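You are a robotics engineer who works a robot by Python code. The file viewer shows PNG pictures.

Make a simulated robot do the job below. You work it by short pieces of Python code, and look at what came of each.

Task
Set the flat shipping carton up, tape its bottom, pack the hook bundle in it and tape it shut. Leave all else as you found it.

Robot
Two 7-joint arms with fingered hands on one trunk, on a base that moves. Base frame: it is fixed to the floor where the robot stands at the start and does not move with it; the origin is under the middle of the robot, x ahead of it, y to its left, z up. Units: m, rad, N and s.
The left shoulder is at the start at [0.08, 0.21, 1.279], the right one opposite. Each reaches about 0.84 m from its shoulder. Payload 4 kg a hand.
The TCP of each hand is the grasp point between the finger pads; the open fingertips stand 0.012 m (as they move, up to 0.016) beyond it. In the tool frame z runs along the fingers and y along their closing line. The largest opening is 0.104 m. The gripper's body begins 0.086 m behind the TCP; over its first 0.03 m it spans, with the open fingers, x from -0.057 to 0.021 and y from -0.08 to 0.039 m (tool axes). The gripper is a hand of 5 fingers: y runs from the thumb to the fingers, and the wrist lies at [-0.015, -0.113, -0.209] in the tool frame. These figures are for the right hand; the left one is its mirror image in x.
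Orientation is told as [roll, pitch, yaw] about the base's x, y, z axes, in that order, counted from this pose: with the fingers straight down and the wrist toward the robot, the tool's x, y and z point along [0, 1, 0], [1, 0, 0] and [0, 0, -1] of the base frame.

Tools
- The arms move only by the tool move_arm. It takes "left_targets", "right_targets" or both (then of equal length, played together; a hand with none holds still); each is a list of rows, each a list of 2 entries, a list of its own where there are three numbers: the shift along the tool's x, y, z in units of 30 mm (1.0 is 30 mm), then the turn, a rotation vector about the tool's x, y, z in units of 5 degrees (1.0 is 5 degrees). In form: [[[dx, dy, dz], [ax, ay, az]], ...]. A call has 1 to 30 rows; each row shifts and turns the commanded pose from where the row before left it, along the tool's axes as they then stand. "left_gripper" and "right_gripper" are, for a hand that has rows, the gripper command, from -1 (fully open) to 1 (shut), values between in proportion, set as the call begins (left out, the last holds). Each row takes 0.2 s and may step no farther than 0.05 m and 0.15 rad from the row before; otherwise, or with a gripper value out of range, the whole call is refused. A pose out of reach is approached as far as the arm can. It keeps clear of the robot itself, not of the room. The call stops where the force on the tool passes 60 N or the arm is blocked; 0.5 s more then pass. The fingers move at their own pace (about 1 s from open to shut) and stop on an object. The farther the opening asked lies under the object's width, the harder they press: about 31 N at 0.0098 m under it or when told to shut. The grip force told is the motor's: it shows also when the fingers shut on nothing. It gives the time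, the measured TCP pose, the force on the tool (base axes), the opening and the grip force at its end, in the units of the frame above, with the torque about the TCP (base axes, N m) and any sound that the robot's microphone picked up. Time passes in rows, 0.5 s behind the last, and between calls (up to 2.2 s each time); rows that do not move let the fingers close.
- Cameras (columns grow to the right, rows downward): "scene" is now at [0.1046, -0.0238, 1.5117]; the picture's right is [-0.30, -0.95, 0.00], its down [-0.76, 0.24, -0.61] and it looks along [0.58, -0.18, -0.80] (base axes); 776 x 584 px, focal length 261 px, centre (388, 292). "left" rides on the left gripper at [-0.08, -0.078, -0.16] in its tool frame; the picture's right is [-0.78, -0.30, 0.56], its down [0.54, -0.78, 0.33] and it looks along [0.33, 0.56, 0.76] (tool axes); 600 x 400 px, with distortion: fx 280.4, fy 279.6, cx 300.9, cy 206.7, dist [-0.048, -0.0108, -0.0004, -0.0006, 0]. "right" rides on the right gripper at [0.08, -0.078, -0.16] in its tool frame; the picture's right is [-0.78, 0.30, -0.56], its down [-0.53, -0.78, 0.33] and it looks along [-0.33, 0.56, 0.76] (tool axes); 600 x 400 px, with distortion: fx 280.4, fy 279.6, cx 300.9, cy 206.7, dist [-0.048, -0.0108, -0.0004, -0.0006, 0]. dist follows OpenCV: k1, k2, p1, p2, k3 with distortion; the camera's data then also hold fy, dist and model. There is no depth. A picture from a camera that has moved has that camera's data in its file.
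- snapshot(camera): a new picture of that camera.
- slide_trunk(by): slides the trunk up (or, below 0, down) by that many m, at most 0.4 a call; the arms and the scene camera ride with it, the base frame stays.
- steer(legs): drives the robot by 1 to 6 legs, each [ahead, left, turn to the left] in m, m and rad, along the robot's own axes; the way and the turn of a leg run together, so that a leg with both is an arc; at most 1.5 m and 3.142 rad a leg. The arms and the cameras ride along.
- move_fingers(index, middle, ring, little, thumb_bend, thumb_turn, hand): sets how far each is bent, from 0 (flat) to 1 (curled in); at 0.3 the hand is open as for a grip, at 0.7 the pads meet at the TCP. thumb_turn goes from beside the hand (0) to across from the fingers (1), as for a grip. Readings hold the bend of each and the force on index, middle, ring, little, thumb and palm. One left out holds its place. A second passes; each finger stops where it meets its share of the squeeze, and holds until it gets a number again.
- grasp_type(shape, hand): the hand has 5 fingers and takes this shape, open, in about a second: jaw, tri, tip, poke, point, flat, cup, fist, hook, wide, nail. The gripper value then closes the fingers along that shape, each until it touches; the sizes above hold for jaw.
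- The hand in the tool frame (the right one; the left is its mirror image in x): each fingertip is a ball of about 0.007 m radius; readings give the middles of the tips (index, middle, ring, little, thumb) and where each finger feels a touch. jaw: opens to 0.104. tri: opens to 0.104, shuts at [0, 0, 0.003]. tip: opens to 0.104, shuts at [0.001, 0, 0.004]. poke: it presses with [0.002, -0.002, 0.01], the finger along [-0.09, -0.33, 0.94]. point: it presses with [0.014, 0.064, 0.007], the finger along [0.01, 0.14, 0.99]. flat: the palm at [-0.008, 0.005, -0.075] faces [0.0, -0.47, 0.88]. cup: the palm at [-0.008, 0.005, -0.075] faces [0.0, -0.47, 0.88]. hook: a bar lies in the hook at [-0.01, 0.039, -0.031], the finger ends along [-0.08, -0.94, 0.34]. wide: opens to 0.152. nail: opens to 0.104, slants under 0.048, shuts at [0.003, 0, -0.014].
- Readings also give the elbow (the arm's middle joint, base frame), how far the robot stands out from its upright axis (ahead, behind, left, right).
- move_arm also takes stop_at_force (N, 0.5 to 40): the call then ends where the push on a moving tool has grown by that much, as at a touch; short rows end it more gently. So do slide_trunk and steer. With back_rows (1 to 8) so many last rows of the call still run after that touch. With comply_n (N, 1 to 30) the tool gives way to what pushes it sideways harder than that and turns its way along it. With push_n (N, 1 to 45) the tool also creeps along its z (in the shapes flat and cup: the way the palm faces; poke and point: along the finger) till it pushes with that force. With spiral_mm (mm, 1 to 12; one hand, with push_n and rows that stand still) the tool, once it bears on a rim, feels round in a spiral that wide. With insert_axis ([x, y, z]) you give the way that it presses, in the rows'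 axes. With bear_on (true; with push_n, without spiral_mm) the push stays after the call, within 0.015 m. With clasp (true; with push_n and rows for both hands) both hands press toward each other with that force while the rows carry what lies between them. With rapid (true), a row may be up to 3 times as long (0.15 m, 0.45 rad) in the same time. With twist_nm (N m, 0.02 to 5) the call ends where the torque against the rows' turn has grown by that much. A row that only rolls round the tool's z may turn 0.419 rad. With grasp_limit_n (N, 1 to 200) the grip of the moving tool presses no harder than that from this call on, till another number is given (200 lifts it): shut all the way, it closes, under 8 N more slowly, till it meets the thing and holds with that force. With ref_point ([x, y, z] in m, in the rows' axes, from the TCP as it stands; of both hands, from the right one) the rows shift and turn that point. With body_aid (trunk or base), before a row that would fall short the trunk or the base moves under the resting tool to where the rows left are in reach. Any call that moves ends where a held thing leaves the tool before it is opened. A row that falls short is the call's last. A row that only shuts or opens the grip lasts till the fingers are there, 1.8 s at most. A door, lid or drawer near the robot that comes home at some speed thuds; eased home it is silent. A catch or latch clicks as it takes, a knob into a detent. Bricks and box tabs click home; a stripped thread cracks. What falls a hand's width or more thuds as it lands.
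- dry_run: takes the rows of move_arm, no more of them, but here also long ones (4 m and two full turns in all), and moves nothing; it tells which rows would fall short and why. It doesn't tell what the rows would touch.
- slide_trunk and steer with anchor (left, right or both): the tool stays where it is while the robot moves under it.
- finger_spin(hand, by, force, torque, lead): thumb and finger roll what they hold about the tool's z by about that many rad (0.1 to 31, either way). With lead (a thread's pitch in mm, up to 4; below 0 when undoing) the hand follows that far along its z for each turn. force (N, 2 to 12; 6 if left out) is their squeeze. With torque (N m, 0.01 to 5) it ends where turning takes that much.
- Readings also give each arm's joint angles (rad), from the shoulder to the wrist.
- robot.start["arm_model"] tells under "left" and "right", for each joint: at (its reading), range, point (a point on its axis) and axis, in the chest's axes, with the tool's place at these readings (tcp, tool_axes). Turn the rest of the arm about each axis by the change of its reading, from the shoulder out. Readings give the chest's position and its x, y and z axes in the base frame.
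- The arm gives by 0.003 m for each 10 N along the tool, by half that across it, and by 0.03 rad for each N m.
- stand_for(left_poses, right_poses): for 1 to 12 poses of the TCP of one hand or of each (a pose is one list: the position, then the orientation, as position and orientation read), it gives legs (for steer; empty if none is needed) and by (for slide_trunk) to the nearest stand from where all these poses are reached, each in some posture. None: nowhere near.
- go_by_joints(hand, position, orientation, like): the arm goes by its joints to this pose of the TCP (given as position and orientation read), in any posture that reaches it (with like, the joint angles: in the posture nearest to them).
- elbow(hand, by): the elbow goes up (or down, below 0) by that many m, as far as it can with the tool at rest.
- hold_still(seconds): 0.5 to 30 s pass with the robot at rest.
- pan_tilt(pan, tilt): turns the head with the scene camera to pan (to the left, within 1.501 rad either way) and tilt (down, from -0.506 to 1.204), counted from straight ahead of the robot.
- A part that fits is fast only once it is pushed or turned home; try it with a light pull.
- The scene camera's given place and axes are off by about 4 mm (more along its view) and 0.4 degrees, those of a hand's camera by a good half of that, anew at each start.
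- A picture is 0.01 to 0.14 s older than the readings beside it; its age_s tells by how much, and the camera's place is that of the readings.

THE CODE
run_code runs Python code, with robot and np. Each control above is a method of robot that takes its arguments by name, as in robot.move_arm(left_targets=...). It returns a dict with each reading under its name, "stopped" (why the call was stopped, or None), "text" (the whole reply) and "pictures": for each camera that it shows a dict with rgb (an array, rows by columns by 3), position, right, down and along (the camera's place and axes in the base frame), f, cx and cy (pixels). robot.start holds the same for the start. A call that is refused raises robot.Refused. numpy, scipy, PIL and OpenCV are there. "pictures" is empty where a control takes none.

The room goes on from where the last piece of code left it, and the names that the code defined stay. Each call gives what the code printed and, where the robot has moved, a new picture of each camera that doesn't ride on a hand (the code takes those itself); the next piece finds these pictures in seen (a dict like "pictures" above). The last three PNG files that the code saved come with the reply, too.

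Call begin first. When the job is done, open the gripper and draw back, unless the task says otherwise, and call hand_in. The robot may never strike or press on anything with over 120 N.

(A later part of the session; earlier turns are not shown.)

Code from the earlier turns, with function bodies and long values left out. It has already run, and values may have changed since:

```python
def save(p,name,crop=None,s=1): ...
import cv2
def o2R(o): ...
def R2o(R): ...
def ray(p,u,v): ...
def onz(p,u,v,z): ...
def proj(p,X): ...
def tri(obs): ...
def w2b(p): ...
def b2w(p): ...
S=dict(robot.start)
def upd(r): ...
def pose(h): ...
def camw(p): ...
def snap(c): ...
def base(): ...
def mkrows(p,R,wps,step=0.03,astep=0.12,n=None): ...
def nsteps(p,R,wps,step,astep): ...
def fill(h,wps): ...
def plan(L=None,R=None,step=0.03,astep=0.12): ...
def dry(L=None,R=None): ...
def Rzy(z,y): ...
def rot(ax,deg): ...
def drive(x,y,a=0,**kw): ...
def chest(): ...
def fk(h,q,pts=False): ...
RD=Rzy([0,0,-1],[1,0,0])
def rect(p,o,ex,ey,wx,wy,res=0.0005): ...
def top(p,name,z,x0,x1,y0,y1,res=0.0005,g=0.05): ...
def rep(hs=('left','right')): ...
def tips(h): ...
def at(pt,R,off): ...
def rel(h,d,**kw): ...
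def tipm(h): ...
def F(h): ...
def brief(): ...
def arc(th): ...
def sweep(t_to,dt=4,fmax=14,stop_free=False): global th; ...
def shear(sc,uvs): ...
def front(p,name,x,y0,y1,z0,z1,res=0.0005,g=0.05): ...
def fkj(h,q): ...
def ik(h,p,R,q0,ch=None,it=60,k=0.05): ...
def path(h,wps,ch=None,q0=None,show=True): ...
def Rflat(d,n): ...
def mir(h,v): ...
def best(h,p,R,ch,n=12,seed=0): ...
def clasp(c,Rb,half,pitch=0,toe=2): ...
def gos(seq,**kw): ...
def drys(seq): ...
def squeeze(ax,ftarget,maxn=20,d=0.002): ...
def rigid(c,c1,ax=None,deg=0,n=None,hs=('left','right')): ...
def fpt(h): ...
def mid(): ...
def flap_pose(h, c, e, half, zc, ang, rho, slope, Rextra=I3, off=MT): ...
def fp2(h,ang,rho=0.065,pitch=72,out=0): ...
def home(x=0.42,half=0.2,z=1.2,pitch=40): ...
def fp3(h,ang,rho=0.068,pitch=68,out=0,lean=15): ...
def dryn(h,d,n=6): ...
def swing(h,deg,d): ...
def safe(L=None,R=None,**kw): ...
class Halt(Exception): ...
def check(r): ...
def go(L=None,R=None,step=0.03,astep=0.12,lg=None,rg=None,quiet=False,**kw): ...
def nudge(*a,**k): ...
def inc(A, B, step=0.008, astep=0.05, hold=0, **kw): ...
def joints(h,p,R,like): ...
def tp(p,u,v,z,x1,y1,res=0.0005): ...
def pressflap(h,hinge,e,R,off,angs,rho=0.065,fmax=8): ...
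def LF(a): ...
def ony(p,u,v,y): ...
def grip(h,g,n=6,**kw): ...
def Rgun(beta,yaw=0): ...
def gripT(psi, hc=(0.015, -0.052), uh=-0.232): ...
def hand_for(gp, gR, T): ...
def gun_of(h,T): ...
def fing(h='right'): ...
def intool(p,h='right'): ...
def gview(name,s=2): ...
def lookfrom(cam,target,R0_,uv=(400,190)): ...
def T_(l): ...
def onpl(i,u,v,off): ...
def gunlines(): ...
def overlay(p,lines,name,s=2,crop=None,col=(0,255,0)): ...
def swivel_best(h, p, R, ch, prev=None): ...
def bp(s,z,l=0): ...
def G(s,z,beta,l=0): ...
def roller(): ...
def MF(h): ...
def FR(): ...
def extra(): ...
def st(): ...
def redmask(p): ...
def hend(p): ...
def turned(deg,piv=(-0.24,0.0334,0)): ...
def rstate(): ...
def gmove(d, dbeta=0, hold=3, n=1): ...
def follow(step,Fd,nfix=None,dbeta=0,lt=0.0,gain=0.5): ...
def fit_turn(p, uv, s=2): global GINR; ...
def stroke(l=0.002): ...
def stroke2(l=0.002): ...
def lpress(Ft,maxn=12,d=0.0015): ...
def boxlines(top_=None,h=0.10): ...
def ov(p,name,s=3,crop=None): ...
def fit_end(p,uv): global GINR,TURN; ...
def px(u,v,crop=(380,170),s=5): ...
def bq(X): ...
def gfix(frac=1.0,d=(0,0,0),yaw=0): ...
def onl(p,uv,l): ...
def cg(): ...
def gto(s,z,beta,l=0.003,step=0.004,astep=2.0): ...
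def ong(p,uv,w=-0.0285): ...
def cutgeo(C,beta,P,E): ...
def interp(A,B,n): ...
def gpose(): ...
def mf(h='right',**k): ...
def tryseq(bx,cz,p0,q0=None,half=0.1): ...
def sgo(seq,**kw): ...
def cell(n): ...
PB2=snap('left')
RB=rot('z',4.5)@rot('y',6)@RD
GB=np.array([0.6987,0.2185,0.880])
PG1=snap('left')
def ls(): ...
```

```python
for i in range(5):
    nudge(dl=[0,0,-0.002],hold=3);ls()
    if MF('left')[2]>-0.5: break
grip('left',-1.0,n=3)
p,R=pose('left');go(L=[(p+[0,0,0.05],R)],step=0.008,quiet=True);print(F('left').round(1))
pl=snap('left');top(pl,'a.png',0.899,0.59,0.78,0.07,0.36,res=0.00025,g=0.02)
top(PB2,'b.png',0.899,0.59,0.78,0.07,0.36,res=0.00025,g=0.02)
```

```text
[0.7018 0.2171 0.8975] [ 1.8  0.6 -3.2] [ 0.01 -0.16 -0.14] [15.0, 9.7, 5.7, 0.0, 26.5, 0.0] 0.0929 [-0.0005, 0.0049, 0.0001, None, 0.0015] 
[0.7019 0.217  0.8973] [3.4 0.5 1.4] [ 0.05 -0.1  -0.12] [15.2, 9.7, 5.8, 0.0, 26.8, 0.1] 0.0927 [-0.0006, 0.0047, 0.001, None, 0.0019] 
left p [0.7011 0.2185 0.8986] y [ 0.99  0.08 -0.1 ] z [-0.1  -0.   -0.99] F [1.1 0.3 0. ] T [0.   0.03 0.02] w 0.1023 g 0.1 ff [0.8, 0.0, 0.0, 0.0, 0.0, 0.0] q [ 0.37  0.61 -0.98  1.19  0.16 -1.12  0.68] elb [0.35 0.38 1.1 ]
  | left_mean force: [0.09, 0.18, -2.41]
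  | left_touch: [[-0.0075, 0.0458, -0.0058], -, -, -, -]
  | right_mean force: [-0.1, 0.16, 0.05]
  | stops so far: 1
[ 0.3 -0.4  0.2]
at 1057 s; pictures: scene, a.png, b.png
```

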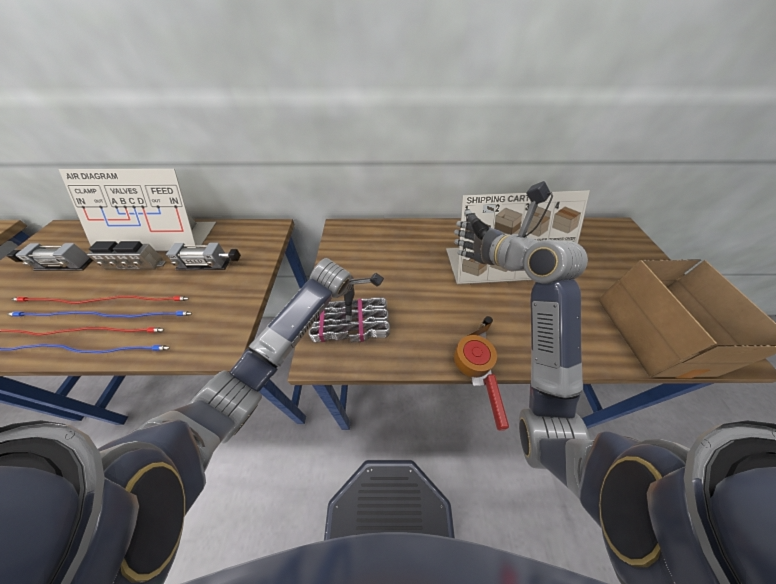

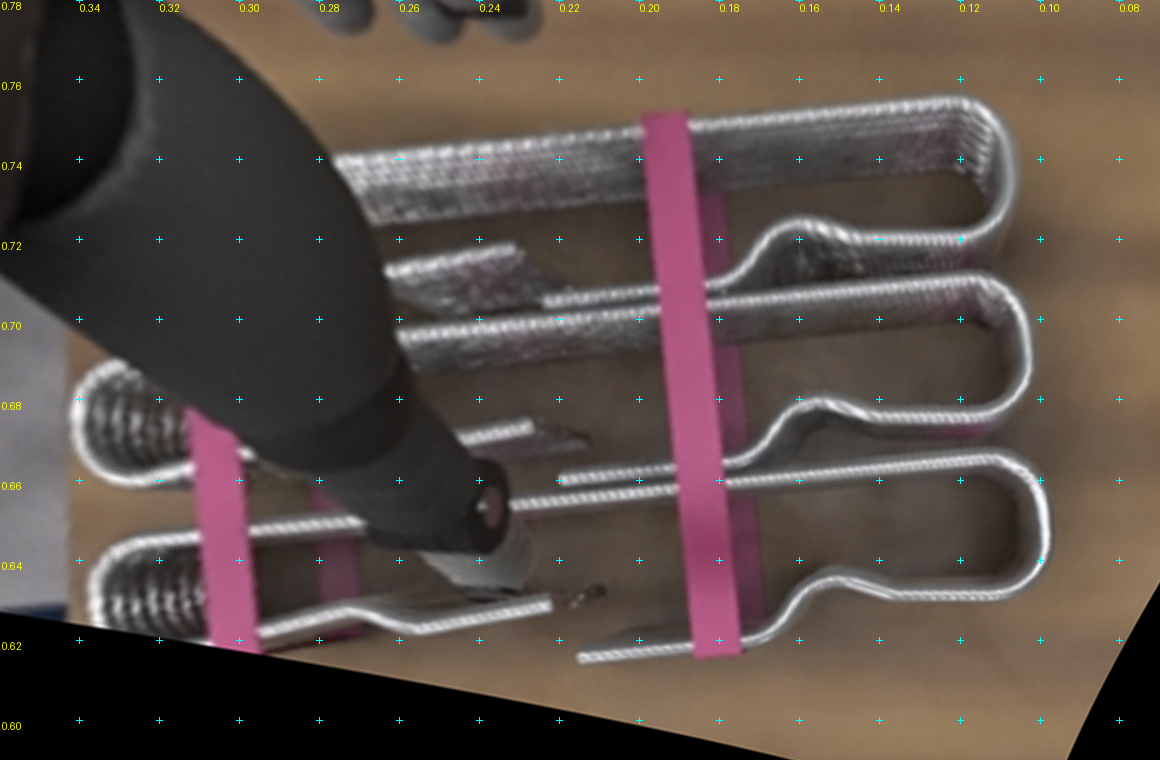

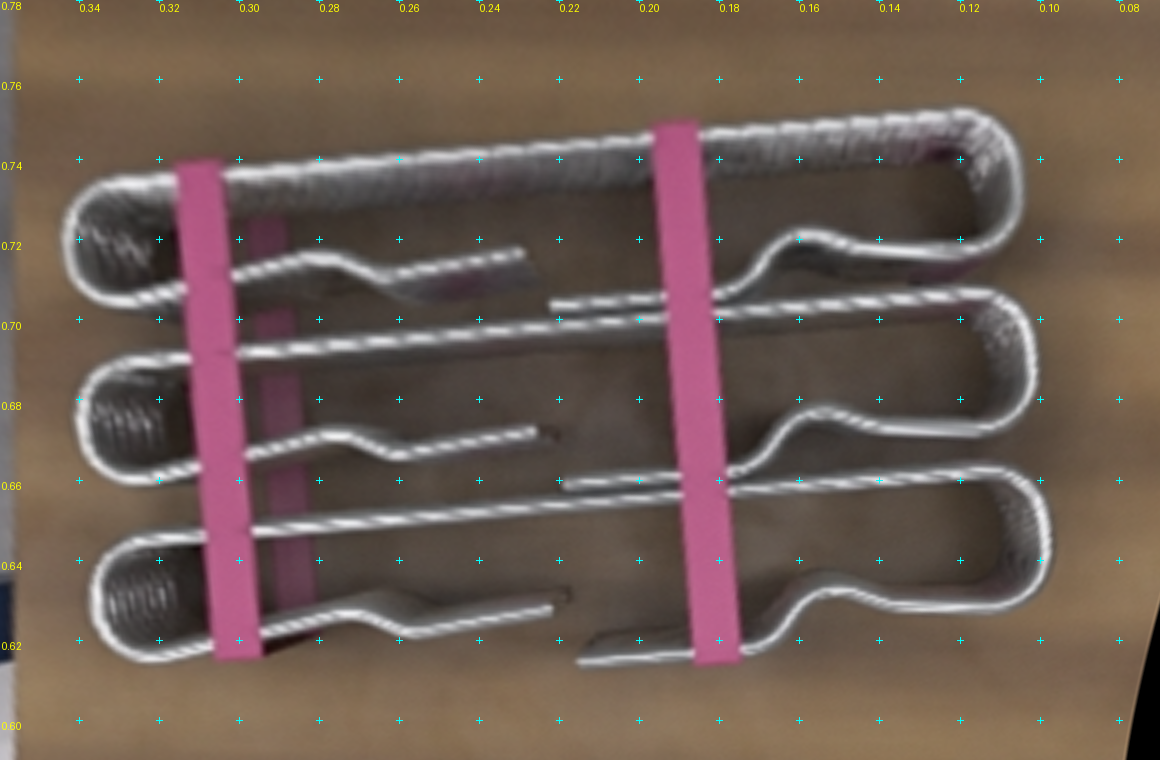

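```python
RB=rot('z',5)@rot('y',8)@RD;GB=np.array([0.6868,0.2200,0.880])
go(L=[(GB+[0,0,0.06],RB)],step=0.01,lg=-0.404,quiet=True)
go(L=[(GB+[0,0,0.04],RB)],step=0.005,quiet=True);go(L=[(GB+[0,0,0.04],RB)],quiet=True)
print(tips('left').round(4))
r=go(L=[(GB,RB)],step=0.003,stop_at_force=3)
print(tips('left').round(4))
save(snap('left'),'a.png',s=2)
```

```text
[[0.7271 0.2198 0.9098]
 [0.7263 0.2372 0.9095]
 [0.7269 0.2531 0.9128]
 [0.7284 0.2679 0.9266]
 [0.6411 0.2191 0.9224]]
left p [0.6857 0.2203 0.9064] y [ 0.99  0.09 -0.13] z [-0.13 -0.01 -0.99] F [-0.1 -0.4  1.1] T [ 0.01 -0.09 -0.02] w 0.0702 g 0.0 ff [0.0, 1.4, 0.1, 0.0, 0.0, 0.0] q [ 0.39  0.6  -0.98  1.25  0.18 -1.2   0.67] elb [0.34 0.38 1.1 ]
STOPPED stopped in row 7 (left hand): the force on the tool changed by as much as was asked; the commanded pose now lies on the row's line, as far along as the tool got
  | left_touch: [-, [0.0112, 0.0547, -0.0007], -, -, -]
  | stops so far: 1
  | stopped in row 7 (left hand): the force on the tool changed by as much as was asked; the commanded pose now lies on the row's line, as far along as the tool got
[[0.7282 0.2182 0.8972]
 [0.7268 0.2342 0.8967]
 [0.7277 0.2515 0.9006]
 [0.729  0.2662 0.9146]
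 [0.6421 0.2168 0.9093]]
at 1062 s; pictures: scene, a.png
```

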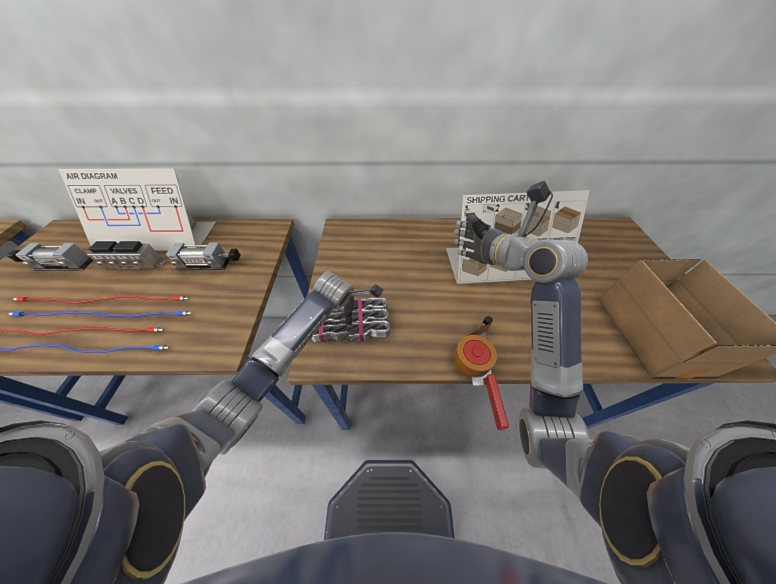

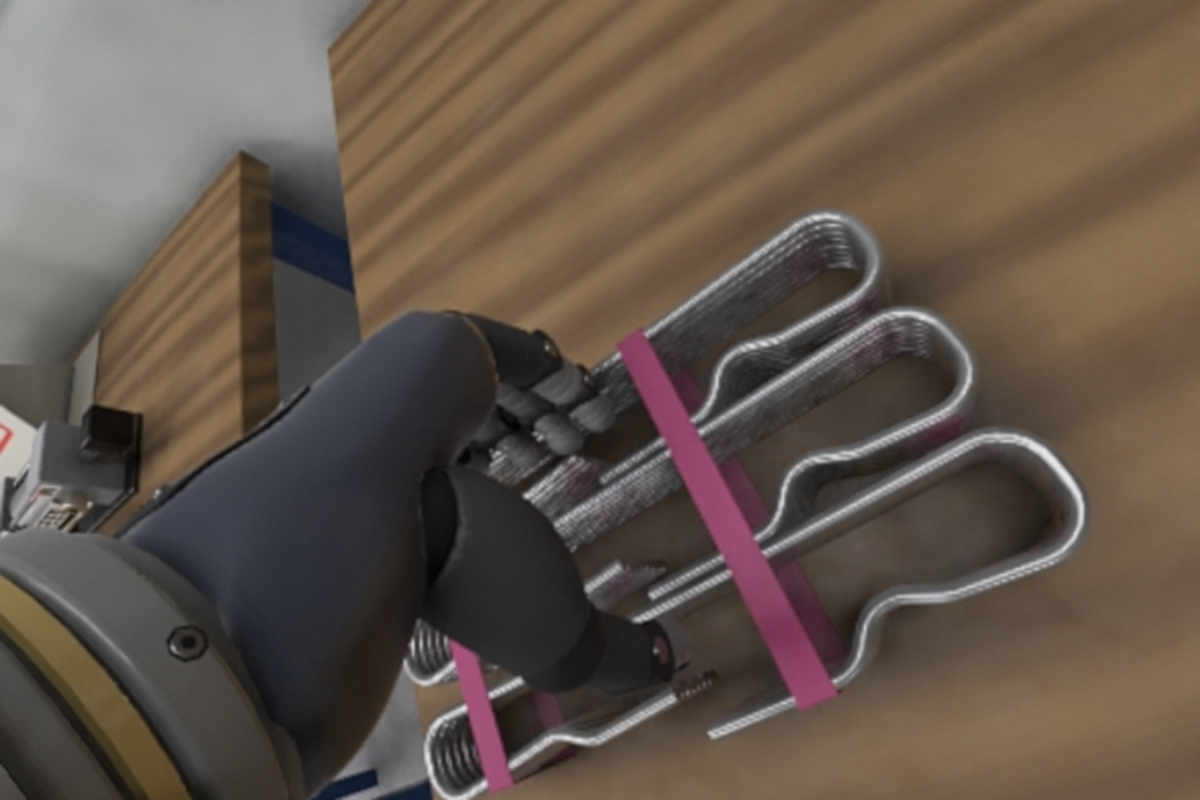

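```python
p,R=pose('left');go(L=[(p+[0,0,0.02],R)],step=0.005,quiet=True)
mf('left',index=0.32,middle=0.3,ring=0.3,little=0.3,thumb_bend=0.52);print(S['left_fingertips'])
RB=rot('z',5)@RD;tp=np.array(S['left_fingertips'])
GB=np.array([0.7298,0.2365,0])-RB@tp[1];GB[2]=0.878;print(GB,(GB+tp@RB.T).round(4))
go(L=[(GB+[0,0,0.04],RB)],step=0.005,quiet=True);go(L=[(GB+[0,0,0.04],RB)],quiet=True)
print(tips('left').round(4))
r=go(L=[(GB,RB)],step=0.003,stop_at_force=3)
print(tips('left').round(4))
save(snap('left'),'a.png',s=2)
```

```text
[0.33, 0.3, 0.3, 0.34, 0.5, 0.99] [0.0, 0.0, 0.0, 0.0, 0.0, 0.0] [-0.  -0.3 -0.4] None ['stops so far: 1']
[[-0.0056, 0.0544, 0.0047], [0.0119, 0.0588, 0.0036], [0.0275, 0.0587, -0.0003], [0.0436, 0.0538, -0.0166], [-0.0015, -0.0317, 0.0034]]
[0.6723 0.2195 0.878 ] [[0.7269 0.2187 0.8733]
 [0.7298 0.2365 0.8744]
 [0.7283 0.252  0.8783]
 [0.7221 0.2676 0.8946]
 [0.6408 0.2153 0.8746]]
[[0.7254 0.2175 0.9119]
 [0.73   0.2358 0.9136]
 [0.7286 0.2513 0.9176]
 [0.7226 0.2662 0.9354]
 [0.6409 0.2149 0.9135]]
left p [0.6703 0.2208 0.8933] y [1.   0.09 0.  ] z [ 0.  0. -1.] F [-0.  -0.2  0.1] T [ 0.03  0.03 -0.01] w 0.0708 g 0.0 ff [0.0, 0.4, 0.1, 0.1, 0.0, 0.0] q [ 0.48  0.43 -1.02  1.36 -0.04 -1.07  0.7 ] elb [0.3  0.38 1.08]
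STOPPED stopped in row 11 (left hand): the force on the tool changed by as much as was asked; the commanded pose now lies on the row's line, as far along as the tool got
  | stops so far: 1
  | stopped in row 11 (left hand): the force on the tool changed by as much as was asked; the commanded pose now lies on the row's line, as far along as the tool got
[[0.7244 0.2196 0.8895]
 [0.7278 0.2382 0.8899]
 [0.7262 0.2537 0.8939]
 [0.7212 0.2696 0.9115]
 [0.6389 0.2164 0.8898]]
at 1069 s; pictures: scene, a.png
```

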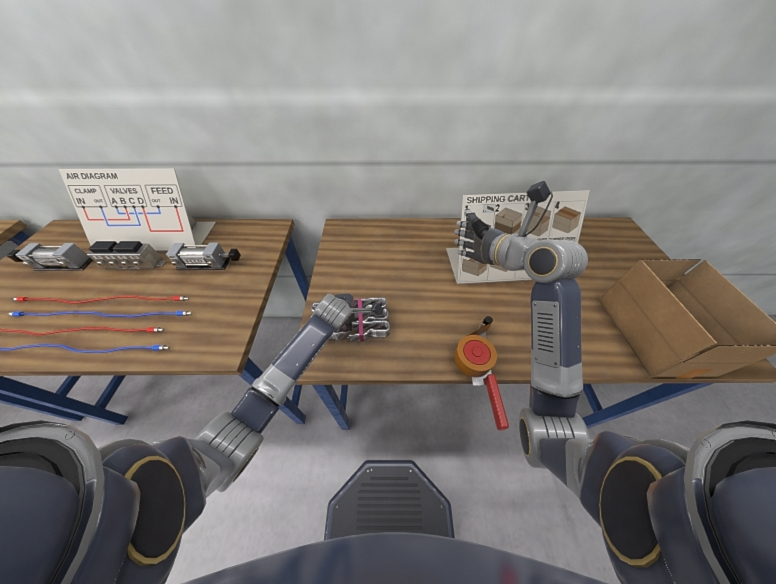

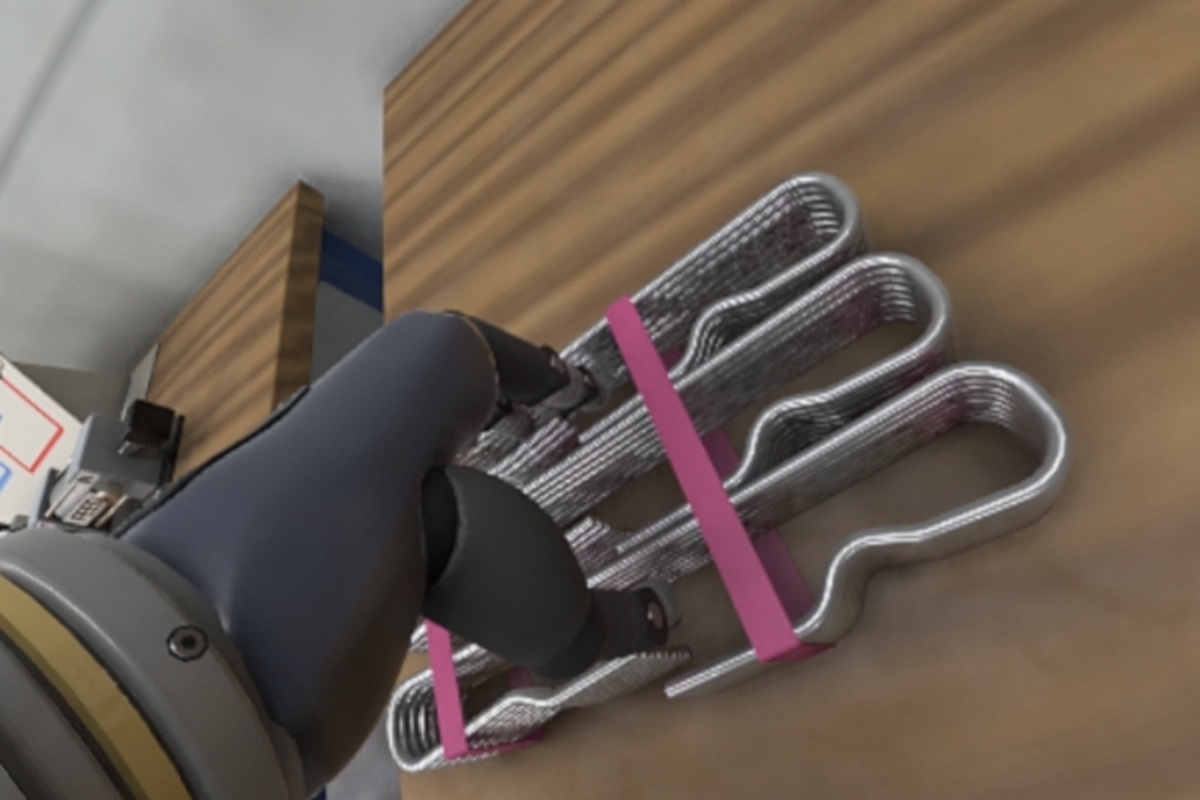

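```python
def lt_():
    p,R=pose('left');print(p.round(4),MF('left').round(1),S['left_finger forces'],[None if t is None else (p+R@np.array(t)).round(4).tolist() for t in S.get('left_touch',[])] if sum(S['left_finger forces'])>0.7 else '')
for i in range(6):
    nudge(dl=[0,0,-0.0015],hold=3);lt_()
    if np.linalg.norm(MF('left'))>5: break
print(tips('left').round(4))
```

```text
[0.6712 0.2204 0.8937] [-1.7  0.1  2.3] [0.0, 2.1, 0.0, 0.1, 0.1, 0.1] [None, [0.7401, 0.2381, 0.9008], None, None, None]
[0.6686 0.2202 0.8885] [-3.2 -0.1  0.8] [0.1, 8.1, 0.0, 0.0, 0.2, 0.1] [None, [0.7402, 0.237, 0.8998], None, None, None]
[0.6697 0.2206 0.8878] [-1.6  0.4  0. ] [0.0, 6.2, 0.1, 0.0, 0.4, 0.0] [None, [0.7411, 0.2371, 0.8996], None, None, [0.6313, 0.2214, 0.9002]]
[0.6703 0.22   0.8869] [ 0.7 -0.4 -0.7] [0.1, 0.9, 0.1, 0.0, 0.1, 0.0] [None, [0.7213, 0.2376, 0.8825], None, None, None]
[0.6702 0.2202 0.8855] [ 0.3 -0.4  0.4] [0.1, 0.1, 0.0, 0.2, 0.3, 0.0] 
[0.6696 0.2202 0.8841] [ 0.6 -0.4  0.3] [0.0, 0.3, 0.0, 0.0, 0.2, 0.1] 
[[0.7247 0.2196 0.88  ]
 [0.7288 0.2372 0.8795]
 [0.7254 0.2532 0.8839]
 [0.723  0.2687 0.9031]
 [0.6377 0.2144 0.88  ]]
at 1075 s; pictures: scene
```

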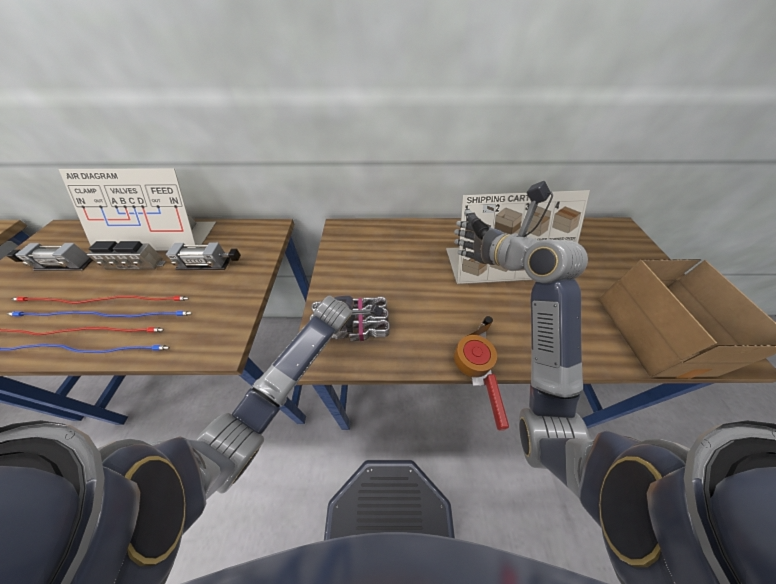

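```python
for i in range(4):
    nudge(dl=[0,0,-0.0015],hold=3);lt_()
    if np.linalg.norm(MF('left'))>4: break
mf('left',index=0.7,middle=0.7,ring=0.7,little=0.7,thumb_bend=0.8);lt_()
mf('left',index=0.7,middle=0.7,ring=0.7,little=0.7,thumb_bend=0.8);lt_()
print(S['left_grasp_force'],tips('left').round(4))
```

```text
[0.6699 0.2209 0.8833] [ 0.5 -0.1  0.5] [0.0, 0.2, 0.0, 0.0, 0.5, 0.0] 
[0.6694 0.2186 0.882 ] [-0.1 -0.1 -0.1] [0.1, 0.3, 0.0, 0.3, 0.2, 0.1] [None, [0.7212, 0.2349, 0.8778], None, None, None]
[0.6701 0.2199 0.881 ] [ 2.7 -0.   1.8] [0.0, 0.6, 0.1, 5.2, 0.4, 0.0] [None, [0.7423, 0.2371, 0.8934], None, [0.716, 0.2684, 0.8989], [0.6299, 0.2231, 0.8986]]
[0.6706 0.2181 0.8794] [ 1.3 -1.3  2.4] [0.0, 0.0, 0.1, 0.2, 0.0, 0.0] 
[0.4, 0.36, 0.39, 0.41, 0.63, 0.98] [14.1, 13.3, 10.2, 9.3, 28.9, 0.0] [3.8 1.1 5.1] None ['stops so far: 1']
[0.6736 0.22   0.8813] [3.3 0.5 1.9] [14.1, 13.3, 10.2, 9.3, 28.9, 0.0] [[0.7074, 0.2109, 0.8994], [0.719, 0.2357, 0.876], [0.714, 0.2592, 0.8788], [0.7142, 0.2696, 0.8982], [0.6525, 0.2132, 0.8763]]
[0.37, 0.37, 0.39, 0.44, 0.37, 0.98] [2.4, 18.3, 6.9, 8.9, 18.9, 0.0] [5.4 1.2 4.6] None ['stops so far: 1']
[0.6722 0.2197 0.883 ] [4.2 0.6 3.8] [2.4, 18.3, 6.9, 8.9, 18.9, 0.0] [[0.7058, 0.2141, 0.9], [0.7171, 0.2352, 0.8778], [0.7129, 0.2516, 0.8806], [0.711, 0.2687, 0.8997], [0.6501, 0.213, 0.877]]
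27.9 [[0.7176 0.2146 0.8766]
 [0.7205 0.236  0.8779]
 [0.7176 0.2529 0.8811]
 [0.7139 0.2672 0.8966]
 [0.6465 0.2126 0.8772]]
at 1082 s; pictures: scene
```

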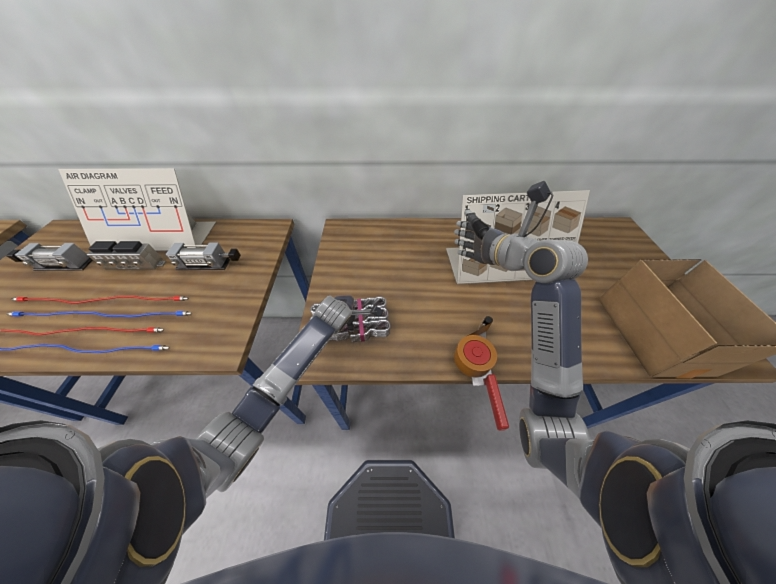

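```python
mf('left',little=0.25)
mf('left',thumb_bend=0.9)
mf('left',index=0.8)
mf('left',ring=0.8)
lt_();print(S['left_grasp_force'])
```

```text
[0.35, 0.36, 0.38, 0.25, 0.36, 0.98] [0.0, 12.5, 8.5, 0.1, 17.1, 0.0] [1.3 2.4 6.7] None ['stops so far: 1']
[0.34, 0.39, 0.41, 0.21, 0.5, 0.99] [0.0, 42.7, 7.2, 0.0, 17.9, 0.0] [ 4.2  1.7 -0.1] None ['stops so far: 1']
[0.45, 0.4, 0.42, 0.25, 0.5, 0.98] [18.1, 50.1, 7.3, 0.0, 17.1, 0.1] [5.2 2.6 0.3] None ['stops so far: 1']
[0.45, 0.4, 0.42, 0.25, 0.5, 0.98] [17.1, 48.9, 7.8, 0.0, 25.0, 0.0] [5.3 1.5 0.8] None ['stops so far: 1']
[0.6745 0.2217 0.8823] [4.5 2.7 1.4] [17.1, 48.9, 7.8, 0.0, 25.0, 0.0] [[0.7033, 0.2132, 0.9001], [0.7356, 0.2375, 0.8994], [0.7113, 0.25, 0.8827], None, [0.6465, 0.2165, 0.8808]]
49.2
at 1086 s; pictures: scene
```

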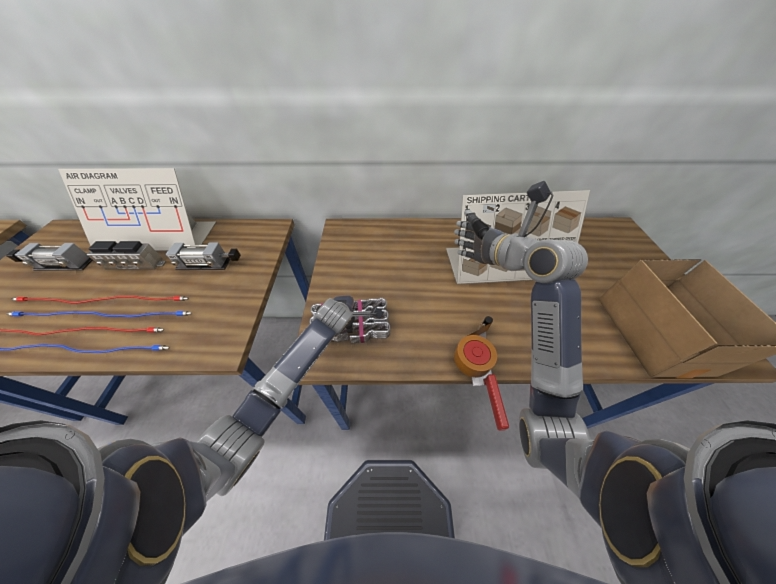

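```python
for i in range(7):
    nudge(dl=[0,0,0.0025],hold=3);ls()
PG1=snap('left')
for i in range(3): upd(robot.hold_still(seconds=3));ls()
PG2=snap('left')
save(PG1,'a.png',s=2);save(PG2,'b.png',s=2);save(snap('scene'),'c.png',crop=(290,240,420,360),s=8)
```

```text
[0.674  0.2215 0.8825] [ 4.7  2.4 -3.5] [ 0.21 -0.82  0.03] [17.0, 49.1, 8.0, 0.0, 22.2, 0.1] 0.0517 [-0.0157, -0.0156, -0.0001, None, 0.0006] 
[0.6725 0.2213 0.8826] [ 4.   0.9 -7.2] [ 0.2  -0.76  0.02] [16.7, 50.9, 7.7, 0.1, 21.4, 0.0] 0.0517 [-0.0156, -0.0159, -0.0002, None, 0.0007] 
[0.6718 0.2209 0.8841] [ 3.   1.  -9.4] [ 0.17 -0.59 -0.01] [16.2, 50.8, 7.7, 0.0, 20.3, 0.0] 0.0517 [-0.0158, -0.0162, 0.0001, None, 0.0011] 
[0.67   0.2197 0.8848] [  1.1   1.2 -13.8] [ 0.09 -0.25  0.03] [15.2, 51.4, 7.1, 0.1, 20.5, 0.0] 0.0516 [-0.0152, -0.0154, 0.0011, None, 0.001] 
[0.6701 0.2184 0.8847] [ -0.1   0.1 -19.3] [-0.02  0.03 -0.03] [14.7, 49.1, 6.8, 0.0, 21.4, 0.0] 0.0514 [-0.0156, -0.0147, 0.0011, None, 0.0009] 
[0.6713 0.2207 0.8873] [ -0.3   0.2 -19.5] [-0.02  0.06 -0.04] [14.7, 49.1, 6.7, 0.0, 21.6, 0.0] 0.0514 [-0.015, -0.015, 0.0012, None, 0.0007] 
[0.6705 0.2206 0.8896] [ -0.1  -0.2 -19.7] [-0.01  0.06  0.02] [14.7, 48.9, 6.8, 0.1, 21.7, 0.0] 0.0514 [-0.0149, -0.0152, 0.0014, None, 0.0013] 
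[0.6705 0.2206 0.8896] [ -0.    0.1 -19.6] [0.04 0.06 0.02] [14.7, 48.9, 6.8, 0.2, 21.7, 0.1] 0.0514 [-0.0145, -0.0147, 0.0013, None, 0.0015] 
[0.6705 0.2206 0.8896] [ -0.1   0.  -19.6] [-0.01  0.02  0.01] [14.7, 48.9, 6.8, 0.0, 21.6, 0.0] 0.0514 [-0.0141, -0.0146, 0.0008, None, 0.0008] 
[0.6705 0.2206 0.8896] [  0.   -0.  -19.6] [0.04 0.03 0.  ] [14.7, 48.8, 6.7, 0.0, 21.8, 0.0] 0.0514 [-0.0146, -0.0148, 0.0005, None, 0.0012]
at 1102 s; pictures: scene, a.png, b.png, c.png
```

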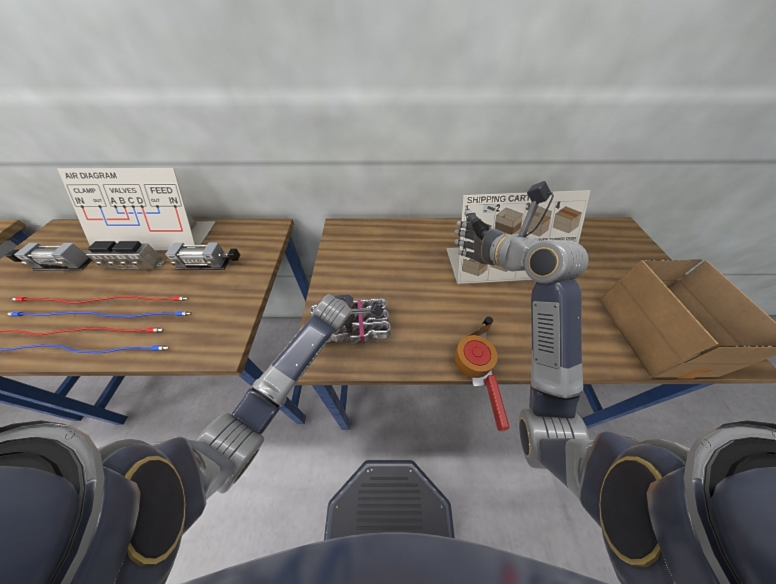

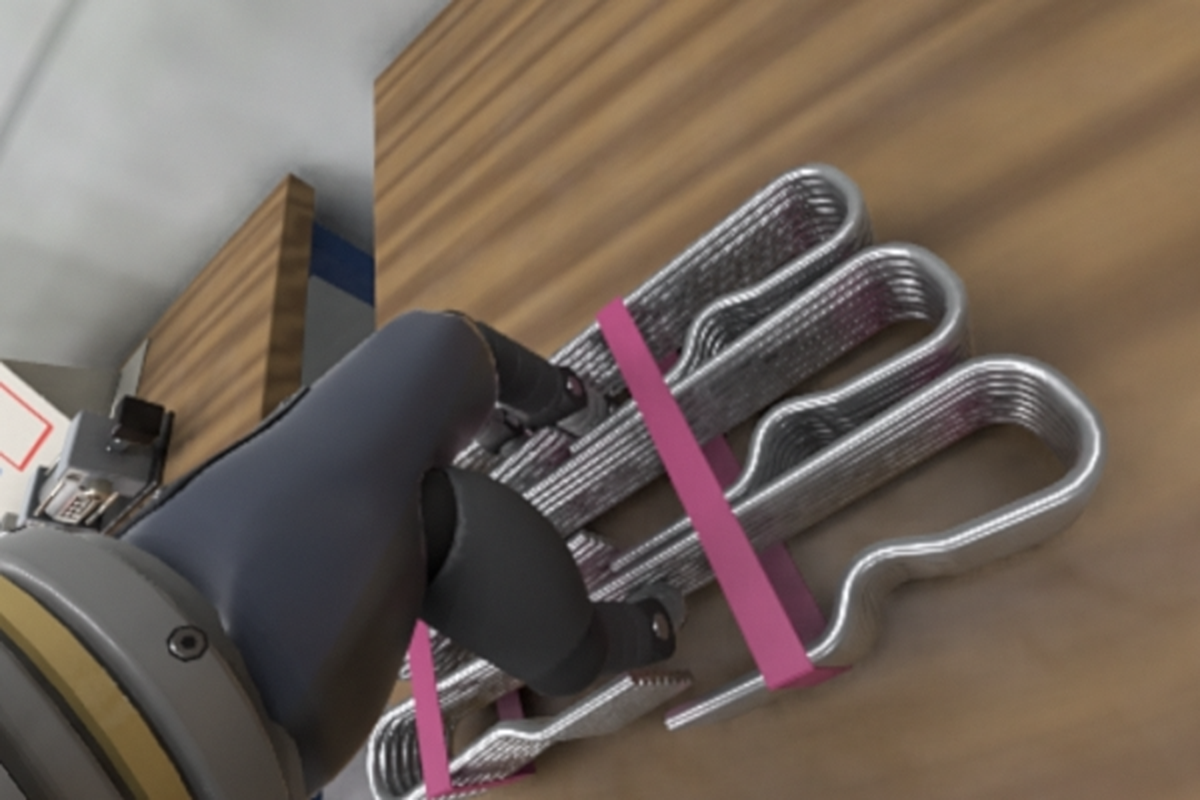

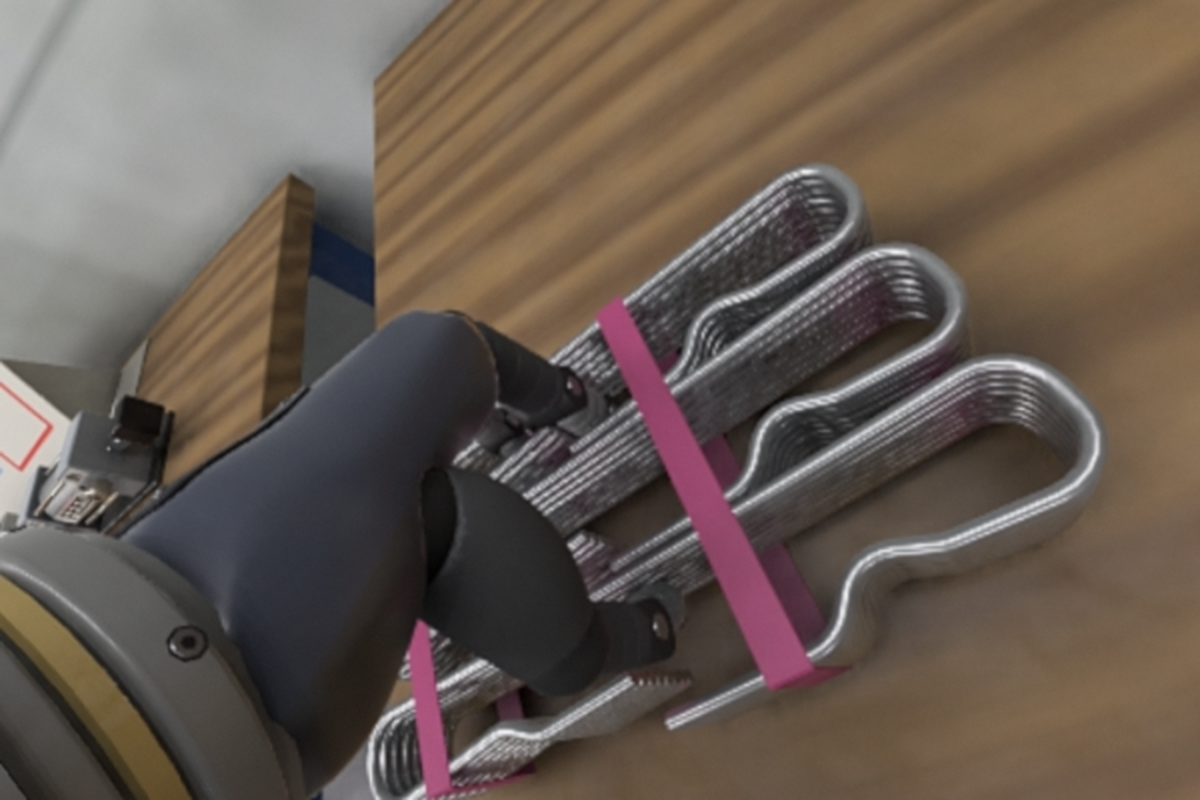

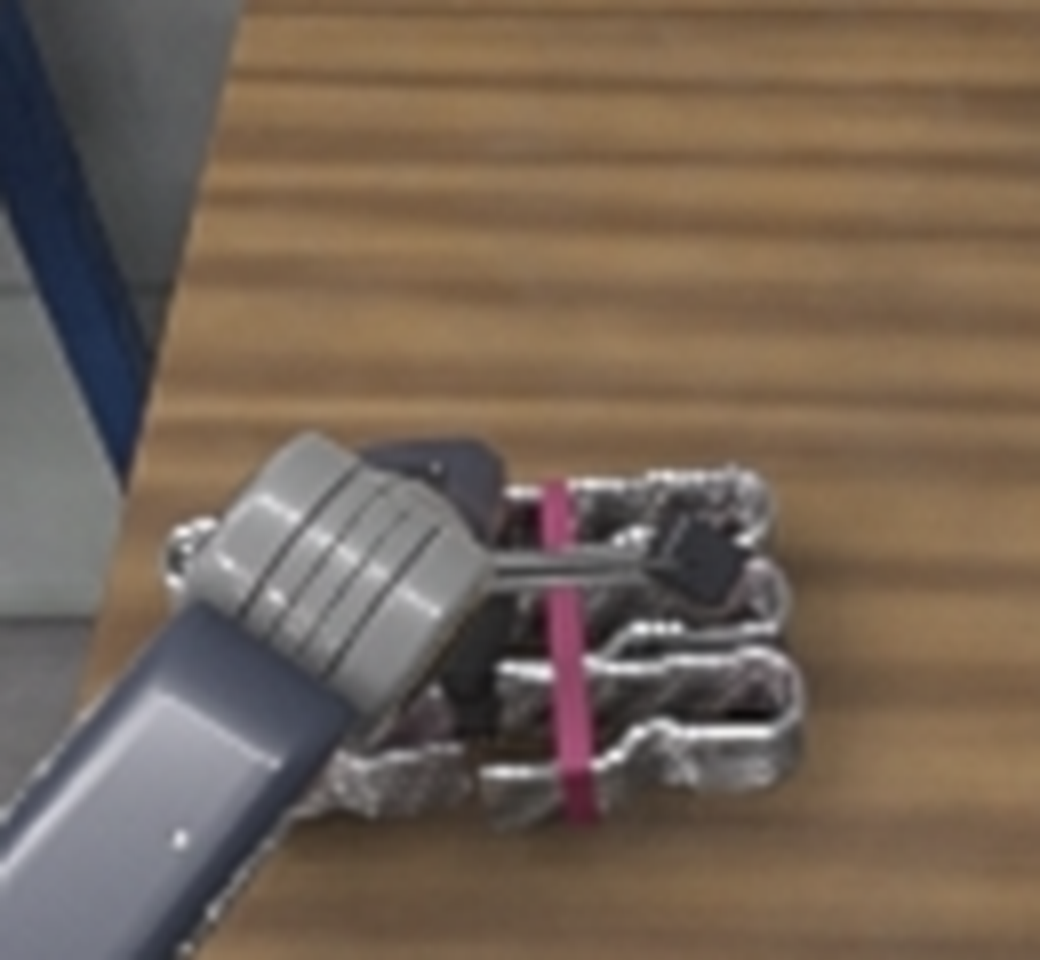

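```python
top(PG2,'a.png',0.904,0.59,0.78,0.07,0.36,res=0.00025,g=0.02)
PH=pose('left');print(PH)
def slip(p0=PG2):
    a_=cv2.cvtColor(np.asarray(p0['rgb']).astype(np.uint8),cv2.COLOR_RGB2HSV);b_=cv2.cvtColor(np.asarray(snap('left')['rgb']).astype(np.uint8),cv2.COLOR_RGB2HSV)
    o=[]
    for x in(a_,b_):
        m_=(x[...,0]>150)&(x[...,0]<176)&(x[...,1]>90)&(x[...,2]>90);m_[:,:280]=0;m_[:120]=0
        n_,lab,st_,cen=cv2.connectedComponentsWithStats(m_.astype(np.uint8));k=1+np.argmax(st_[1:,4]);o.append(st_[k].tolist())
    print('band',o)
p,R=pose('left')
go(L=[(p+[0,0,0.02],R)],step=0.01,quiet=True);ls();slip()
go(L=[(p+[0,0,0.045],R)],step=0.025,quiet=True);ls();slip()
RT=rot('z',-45)@rot('y',0)@RD
safe(L=[(np.array([0.66,0.12,0.93]),RT)],step=0.012,astep=0.06);ls();slip()
```

```text
(array([0.6705, 0.2206, 0.8896]), array([[-0.0929,  0.9956, -0.009 ],
       [ 0.9957,  0.0929, -0.0008],
       [ 0.    , -0.009 , -1.    ]]))
[0.6703 0.219  0.9169] [  0.4  -0.2 -20.1] [ 0.02  0.05 -0.02] [14.7, 49.0, 6.7, 0.0, 21.8, 0.1] 0.0514 [-0.0147, -0.0151, 0.0006, None, 0.0009] 
band [[298, 148, 118, 197, 4530], [298, 149, 123, 196, 4677]]
[0.6694 0.2214 0.9352] [ -0.3   0.3 -20. ] [0.05 0.02 0.  ] [14.6, 49.0, 6.6, 0.0, 22.0, 0.1] 0.0514 [-0.0149, -0.0152, 0.0003, None, 0.0011] 
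band [[298, 148, 118, 197, 4530], [298, 149, 124, 196, 4552]]
left p [0.6606 0.1201 0.9292] y [ 0.7  -0.71  0.  ] z [ 0.  0. -1.] F [ -0.8  -0.5 -19.1] T [ 0.04  0.01 -0.05] w 0.0514 g 46.0 ff [14.4, 48.5, 6.7, 0.0, 22.1, 0.0] q [ 0.43  0.64 -1.12  1.32  0.68 -0.98 -0.19] elb [0.35 0.4  1.11]
  | left_touch: [[-0.0112, 0.0269, -0.0149], [0.0111, 0.0611, -0.0157], [0.026, 0.0367, 0.0012], -, [-0.0038, -0.0292, 0.0005]]
  | stops so far: 1
[0.6606 0.1201 0.9292] [ -0.8  -0.5 -19.1] [ 0.04  0.01 -0.05] [14.4, 48.5, 6.7, 0.0, 22.1, 0.0] 0.0514 [-0.0149, -0.0157, 0.0012, None, 0.0005] 
band [[298, 148, 118, 197, 4530], [298, 149, 126, 196, 4488]]
at 1108 s; pictures: scene, a.png
```

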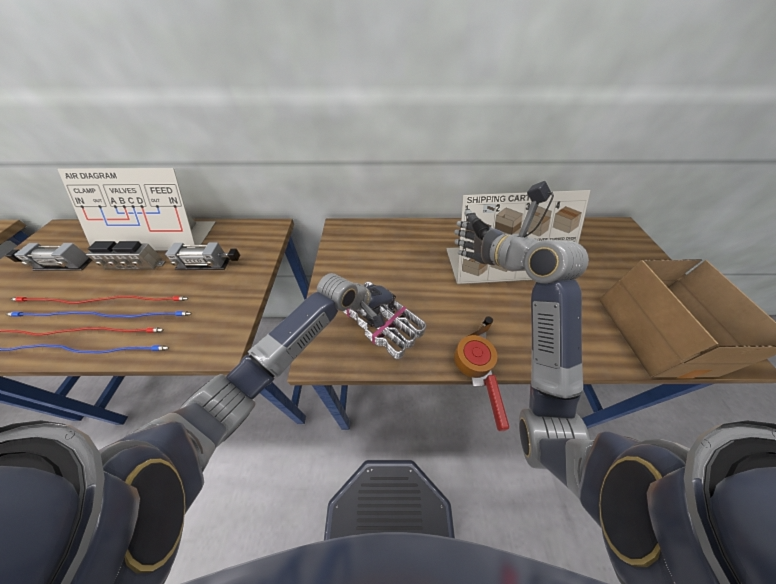

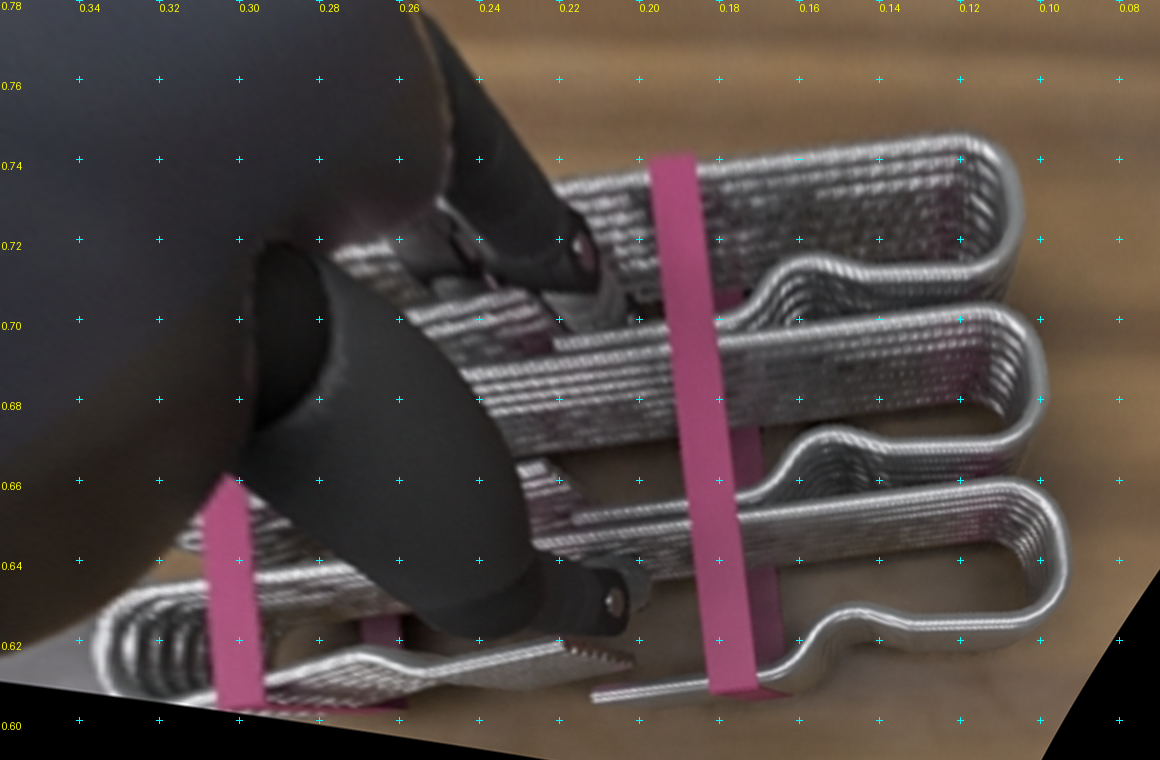

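```python
def RP(t): return rot('z',-90.1)@rot('y',t)@RD
for bx,by,cz in((0.15,-0.70,1.355),(0.15,-0.78,1.355),(0.2,-0.78,1.40),(0.15,-0.78,1.42),(0.1,-0.78,1.40)):
    print('---',bx,by,cz)
    W=[(np.array([0.633,by+0.28,0.99]),RP(0)),(np.array([0.633,by+0.28,1.115]),RP(6)),(np.array([0.633,-0.735,1.115]),RP(12)),(np.array([0.633,-0.735,1.0]),RP(12)),(np.array([0.633,-0.735,0.9]),RP(0))]
    o=path('left',W,ch=[bx+0.004,by,cz,0],show=False)
    for x in o: print(x[0].round(2),'%.3f %.2f'%x[1:])
```

```text
--- 0.15 -0.7 1.355
[ 1.01  1.04 -1.36  1.15  1.65 -1.49 -1.52] 0.000 0.52
[ 1.02  1.37 -1.38  1.33  1.85 -1.54 -1.27] 0.000 0.46
[ 0.23  1.37 -1.35  1.3   1.54 -1.35 -0.55] 0.000 0.66
[ 0.21  1.1  -1.37  1.21  1.33 -1.23 -0.67] 0.000 0.78
[ 0.25  0.79 -1.22  1.04  1.3  -1.05 -1.07] 0.000 0.96
--- 0.15 -0.78 1.355
[ 1.01  1.04 -1.36  1.15  1.65 -1.49 -1.52] 0.000 0.52
[ 1.02  1.37 -1.38  1.33  1.85 -1.54 -1.27] 0.000 0.46
[ 0.47  1.37 -1.38  1.42  1.61 -1.38 -0.66] 0.000 0.63
[ 0.46  1.1  -1.44  1.34  1.38 -1.26 -0.78] 0.000 0.75
[ 0.51  0.77 -1.29  1.12  1.34 -1.13 -1.19] 0.000 0.87
--- 0.2 -0.78 1.4
[ 1.19  0.9  -1.45  1.29  1.55 -1.45 -1.55] 0.000 0.55
[ 1.19  1.26 -1.48  1.53  1.77 -1.47 -1.26] 0.000 0.54
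[ 0.56  1.26 -1.48  1.62  1.49 -1.3  -0.56] 0.000 0.71
[ 0.57  0.94 -1.53  1.48  1.22 -1.21 -0.73] 0.000 0.79
[ 0.65  0.59 -1.37  1.21  1.21 -1.09 -1.22] 0.000 0.92
--- 0.15 -0.78 1.42
[ 0.96  0.91 -1.31  1.01  1.53 -1.44 -1.65] 0.000 0.56
[ 1.02  1.22 -1.42  1.3   1.72 -1.48 -1.34] 0.000 0.52
[ 0.47  1.22 -1.43  1.39  1.48 -1.31 -0.72] 0.000 0.70
[ 0.44  0.94 -1.41  1.22  1.26 -1.2  -0.89] 0.000 0.81
[ 0.4   0.68 -1.19  0.9   1.33 -1.06 -1.38] 0.000 0.87
--- 0.1 -0.78 1.4
[ 0.76  1.01 -1.19  0.78  1.57 -1.47 -1.7 ] 0.000 0.53
[ 0.85  1.28 -1.34  1.06  1.74 -1.54 -1.4 ] 0.000 0.47
[ 0.36  1.28 -1.34  1.16  1.54 -1.36 -0.84] 0.000 0.65
[ 0.31  1.04 -1.31  1.    1.36 -1.23 -1.  ] 0.000 0.77
[ 0.24  0.81 -1.05  0.68  1.41 -1.1  -1.47] 0.000 0.64
at 1108 s; pictures: none, as the robot has not moved
```

```python
b=base();p,R=pose('right')
safe(R=[(p+[-0.08,-0.15,0.0],R)],quiet=True)
safe(L=[(np.array([0.62,0.17,0.985]),RP(0))],step=0.012,astep=0.06);ls();slip()
drive(0.15,-0.2,0);ls();slip()
drive(0.15,-0.47,0);ls();slip();rep()
```

```text
left p [0.6176 0.1694 0.9847] y [ 0. -1.  0.] z [ 0.  0. -1.] F [ -0.9   0.2 -19.1] T [ 0.04 -0.04 -0.01] w 0.0514 g 45.8 ff [14.3, 48.6, 6.8, 0.0, 21.7, 0.0] q [ 0.57  0.84 -1.13  1.29  1.31 -1.37 -1.09] elb [0.38 0.44 1.15]
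  | left_touch: [[-0.0109, 0.0271, -0.0138], [0.011, 0.0616, -0.0138], [0.0255, 0.0364, 0.0006], -, [-0.0036, -0.0282, 0.0017]]
  | stops so far: 1
[0.6176 0.1694 0.9847] [ -0.9   0.2 -19.1] [ 0.04 -0.04 -0.01] [14.3, 48.6, 6.8, 0.0, 21.7, 0.0] 0.0514 [-0.0138, -0.0138, 0.0006, None, 0.0017] 
band [[298, 148, 118, 197, 4530], [298, 149, 127, 195, 4497]]
base [ 0.1491 -0.1881 -0.008 ] None
[ 0.6473 -0.1241  0.9861] [ -0.4   0.1 -19.6] [ 0.04  0.   -0.01] [14.4, 48.4, 6.8, 0.0, 21.3, 0.0] 0.0514 [-0.0143, -0.0148, 0.0011, None, 0.0011] 
band [[298, 148, 118, 197, 4530], [298, 149, 126, 196, 4576]]
base [ 0.1507 -0.475   0.    ] None
[ 0.6489 -0.403   0.9864] [ -0.4  -0.1 -19.5] [ 0.05 -0.03  0.04] [14.4, 48.6, 6.7, 0.1, 21.2, 0.0] 0.0514 [-0.0139, -0.0151, 0.0008, None, 0.0011] 
band [[298, 148, 118, 197, 4530], [298, 149, 126, 196, 4546]]
left p [ 0.6489 -0.403   0.9864] y [ 0.01 -1.    0.  ] z [ 0. -0. -1.] F [ -0.4  -0.1 -19.5] T [ 0.05 -0.03  0.04] w 0.0514 g 45.7 ff [14.4, 48.6, 6.7, 0.1, 21.2, 0.0] q [ 0.57  0.84 -1.13  1.29  1.31 -1.36 -1.09] elb [ 0.4  -0.13  1.14]
right p [ 0.6459 -0.7365  1.2139] y [ 0.79 -0.4  -0.47] z [ 0.35  0.92 -0.2 ] F [-0.4  0.2  0.4] T [0. 0. 0.] w 0.0001 g 0.1 ff [0.0, 0.0, 0.0, 0.0, 0.0, 0.0] q [ 0.84  0.44 -0.18  1.91  1.09 -1.62  1.13] elb [ 0.3  -0.77  1.07]
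  | left_touch: [[-0.0102, 0.027, -0.0139], [0.011, 0.0607, -0.0151], [0.0257, 0.0368, 0.0008], -, [-0.0037, -0.0286, 0.0011]]
  | stops so far: 1
at 1118 s; pictures: scene
```

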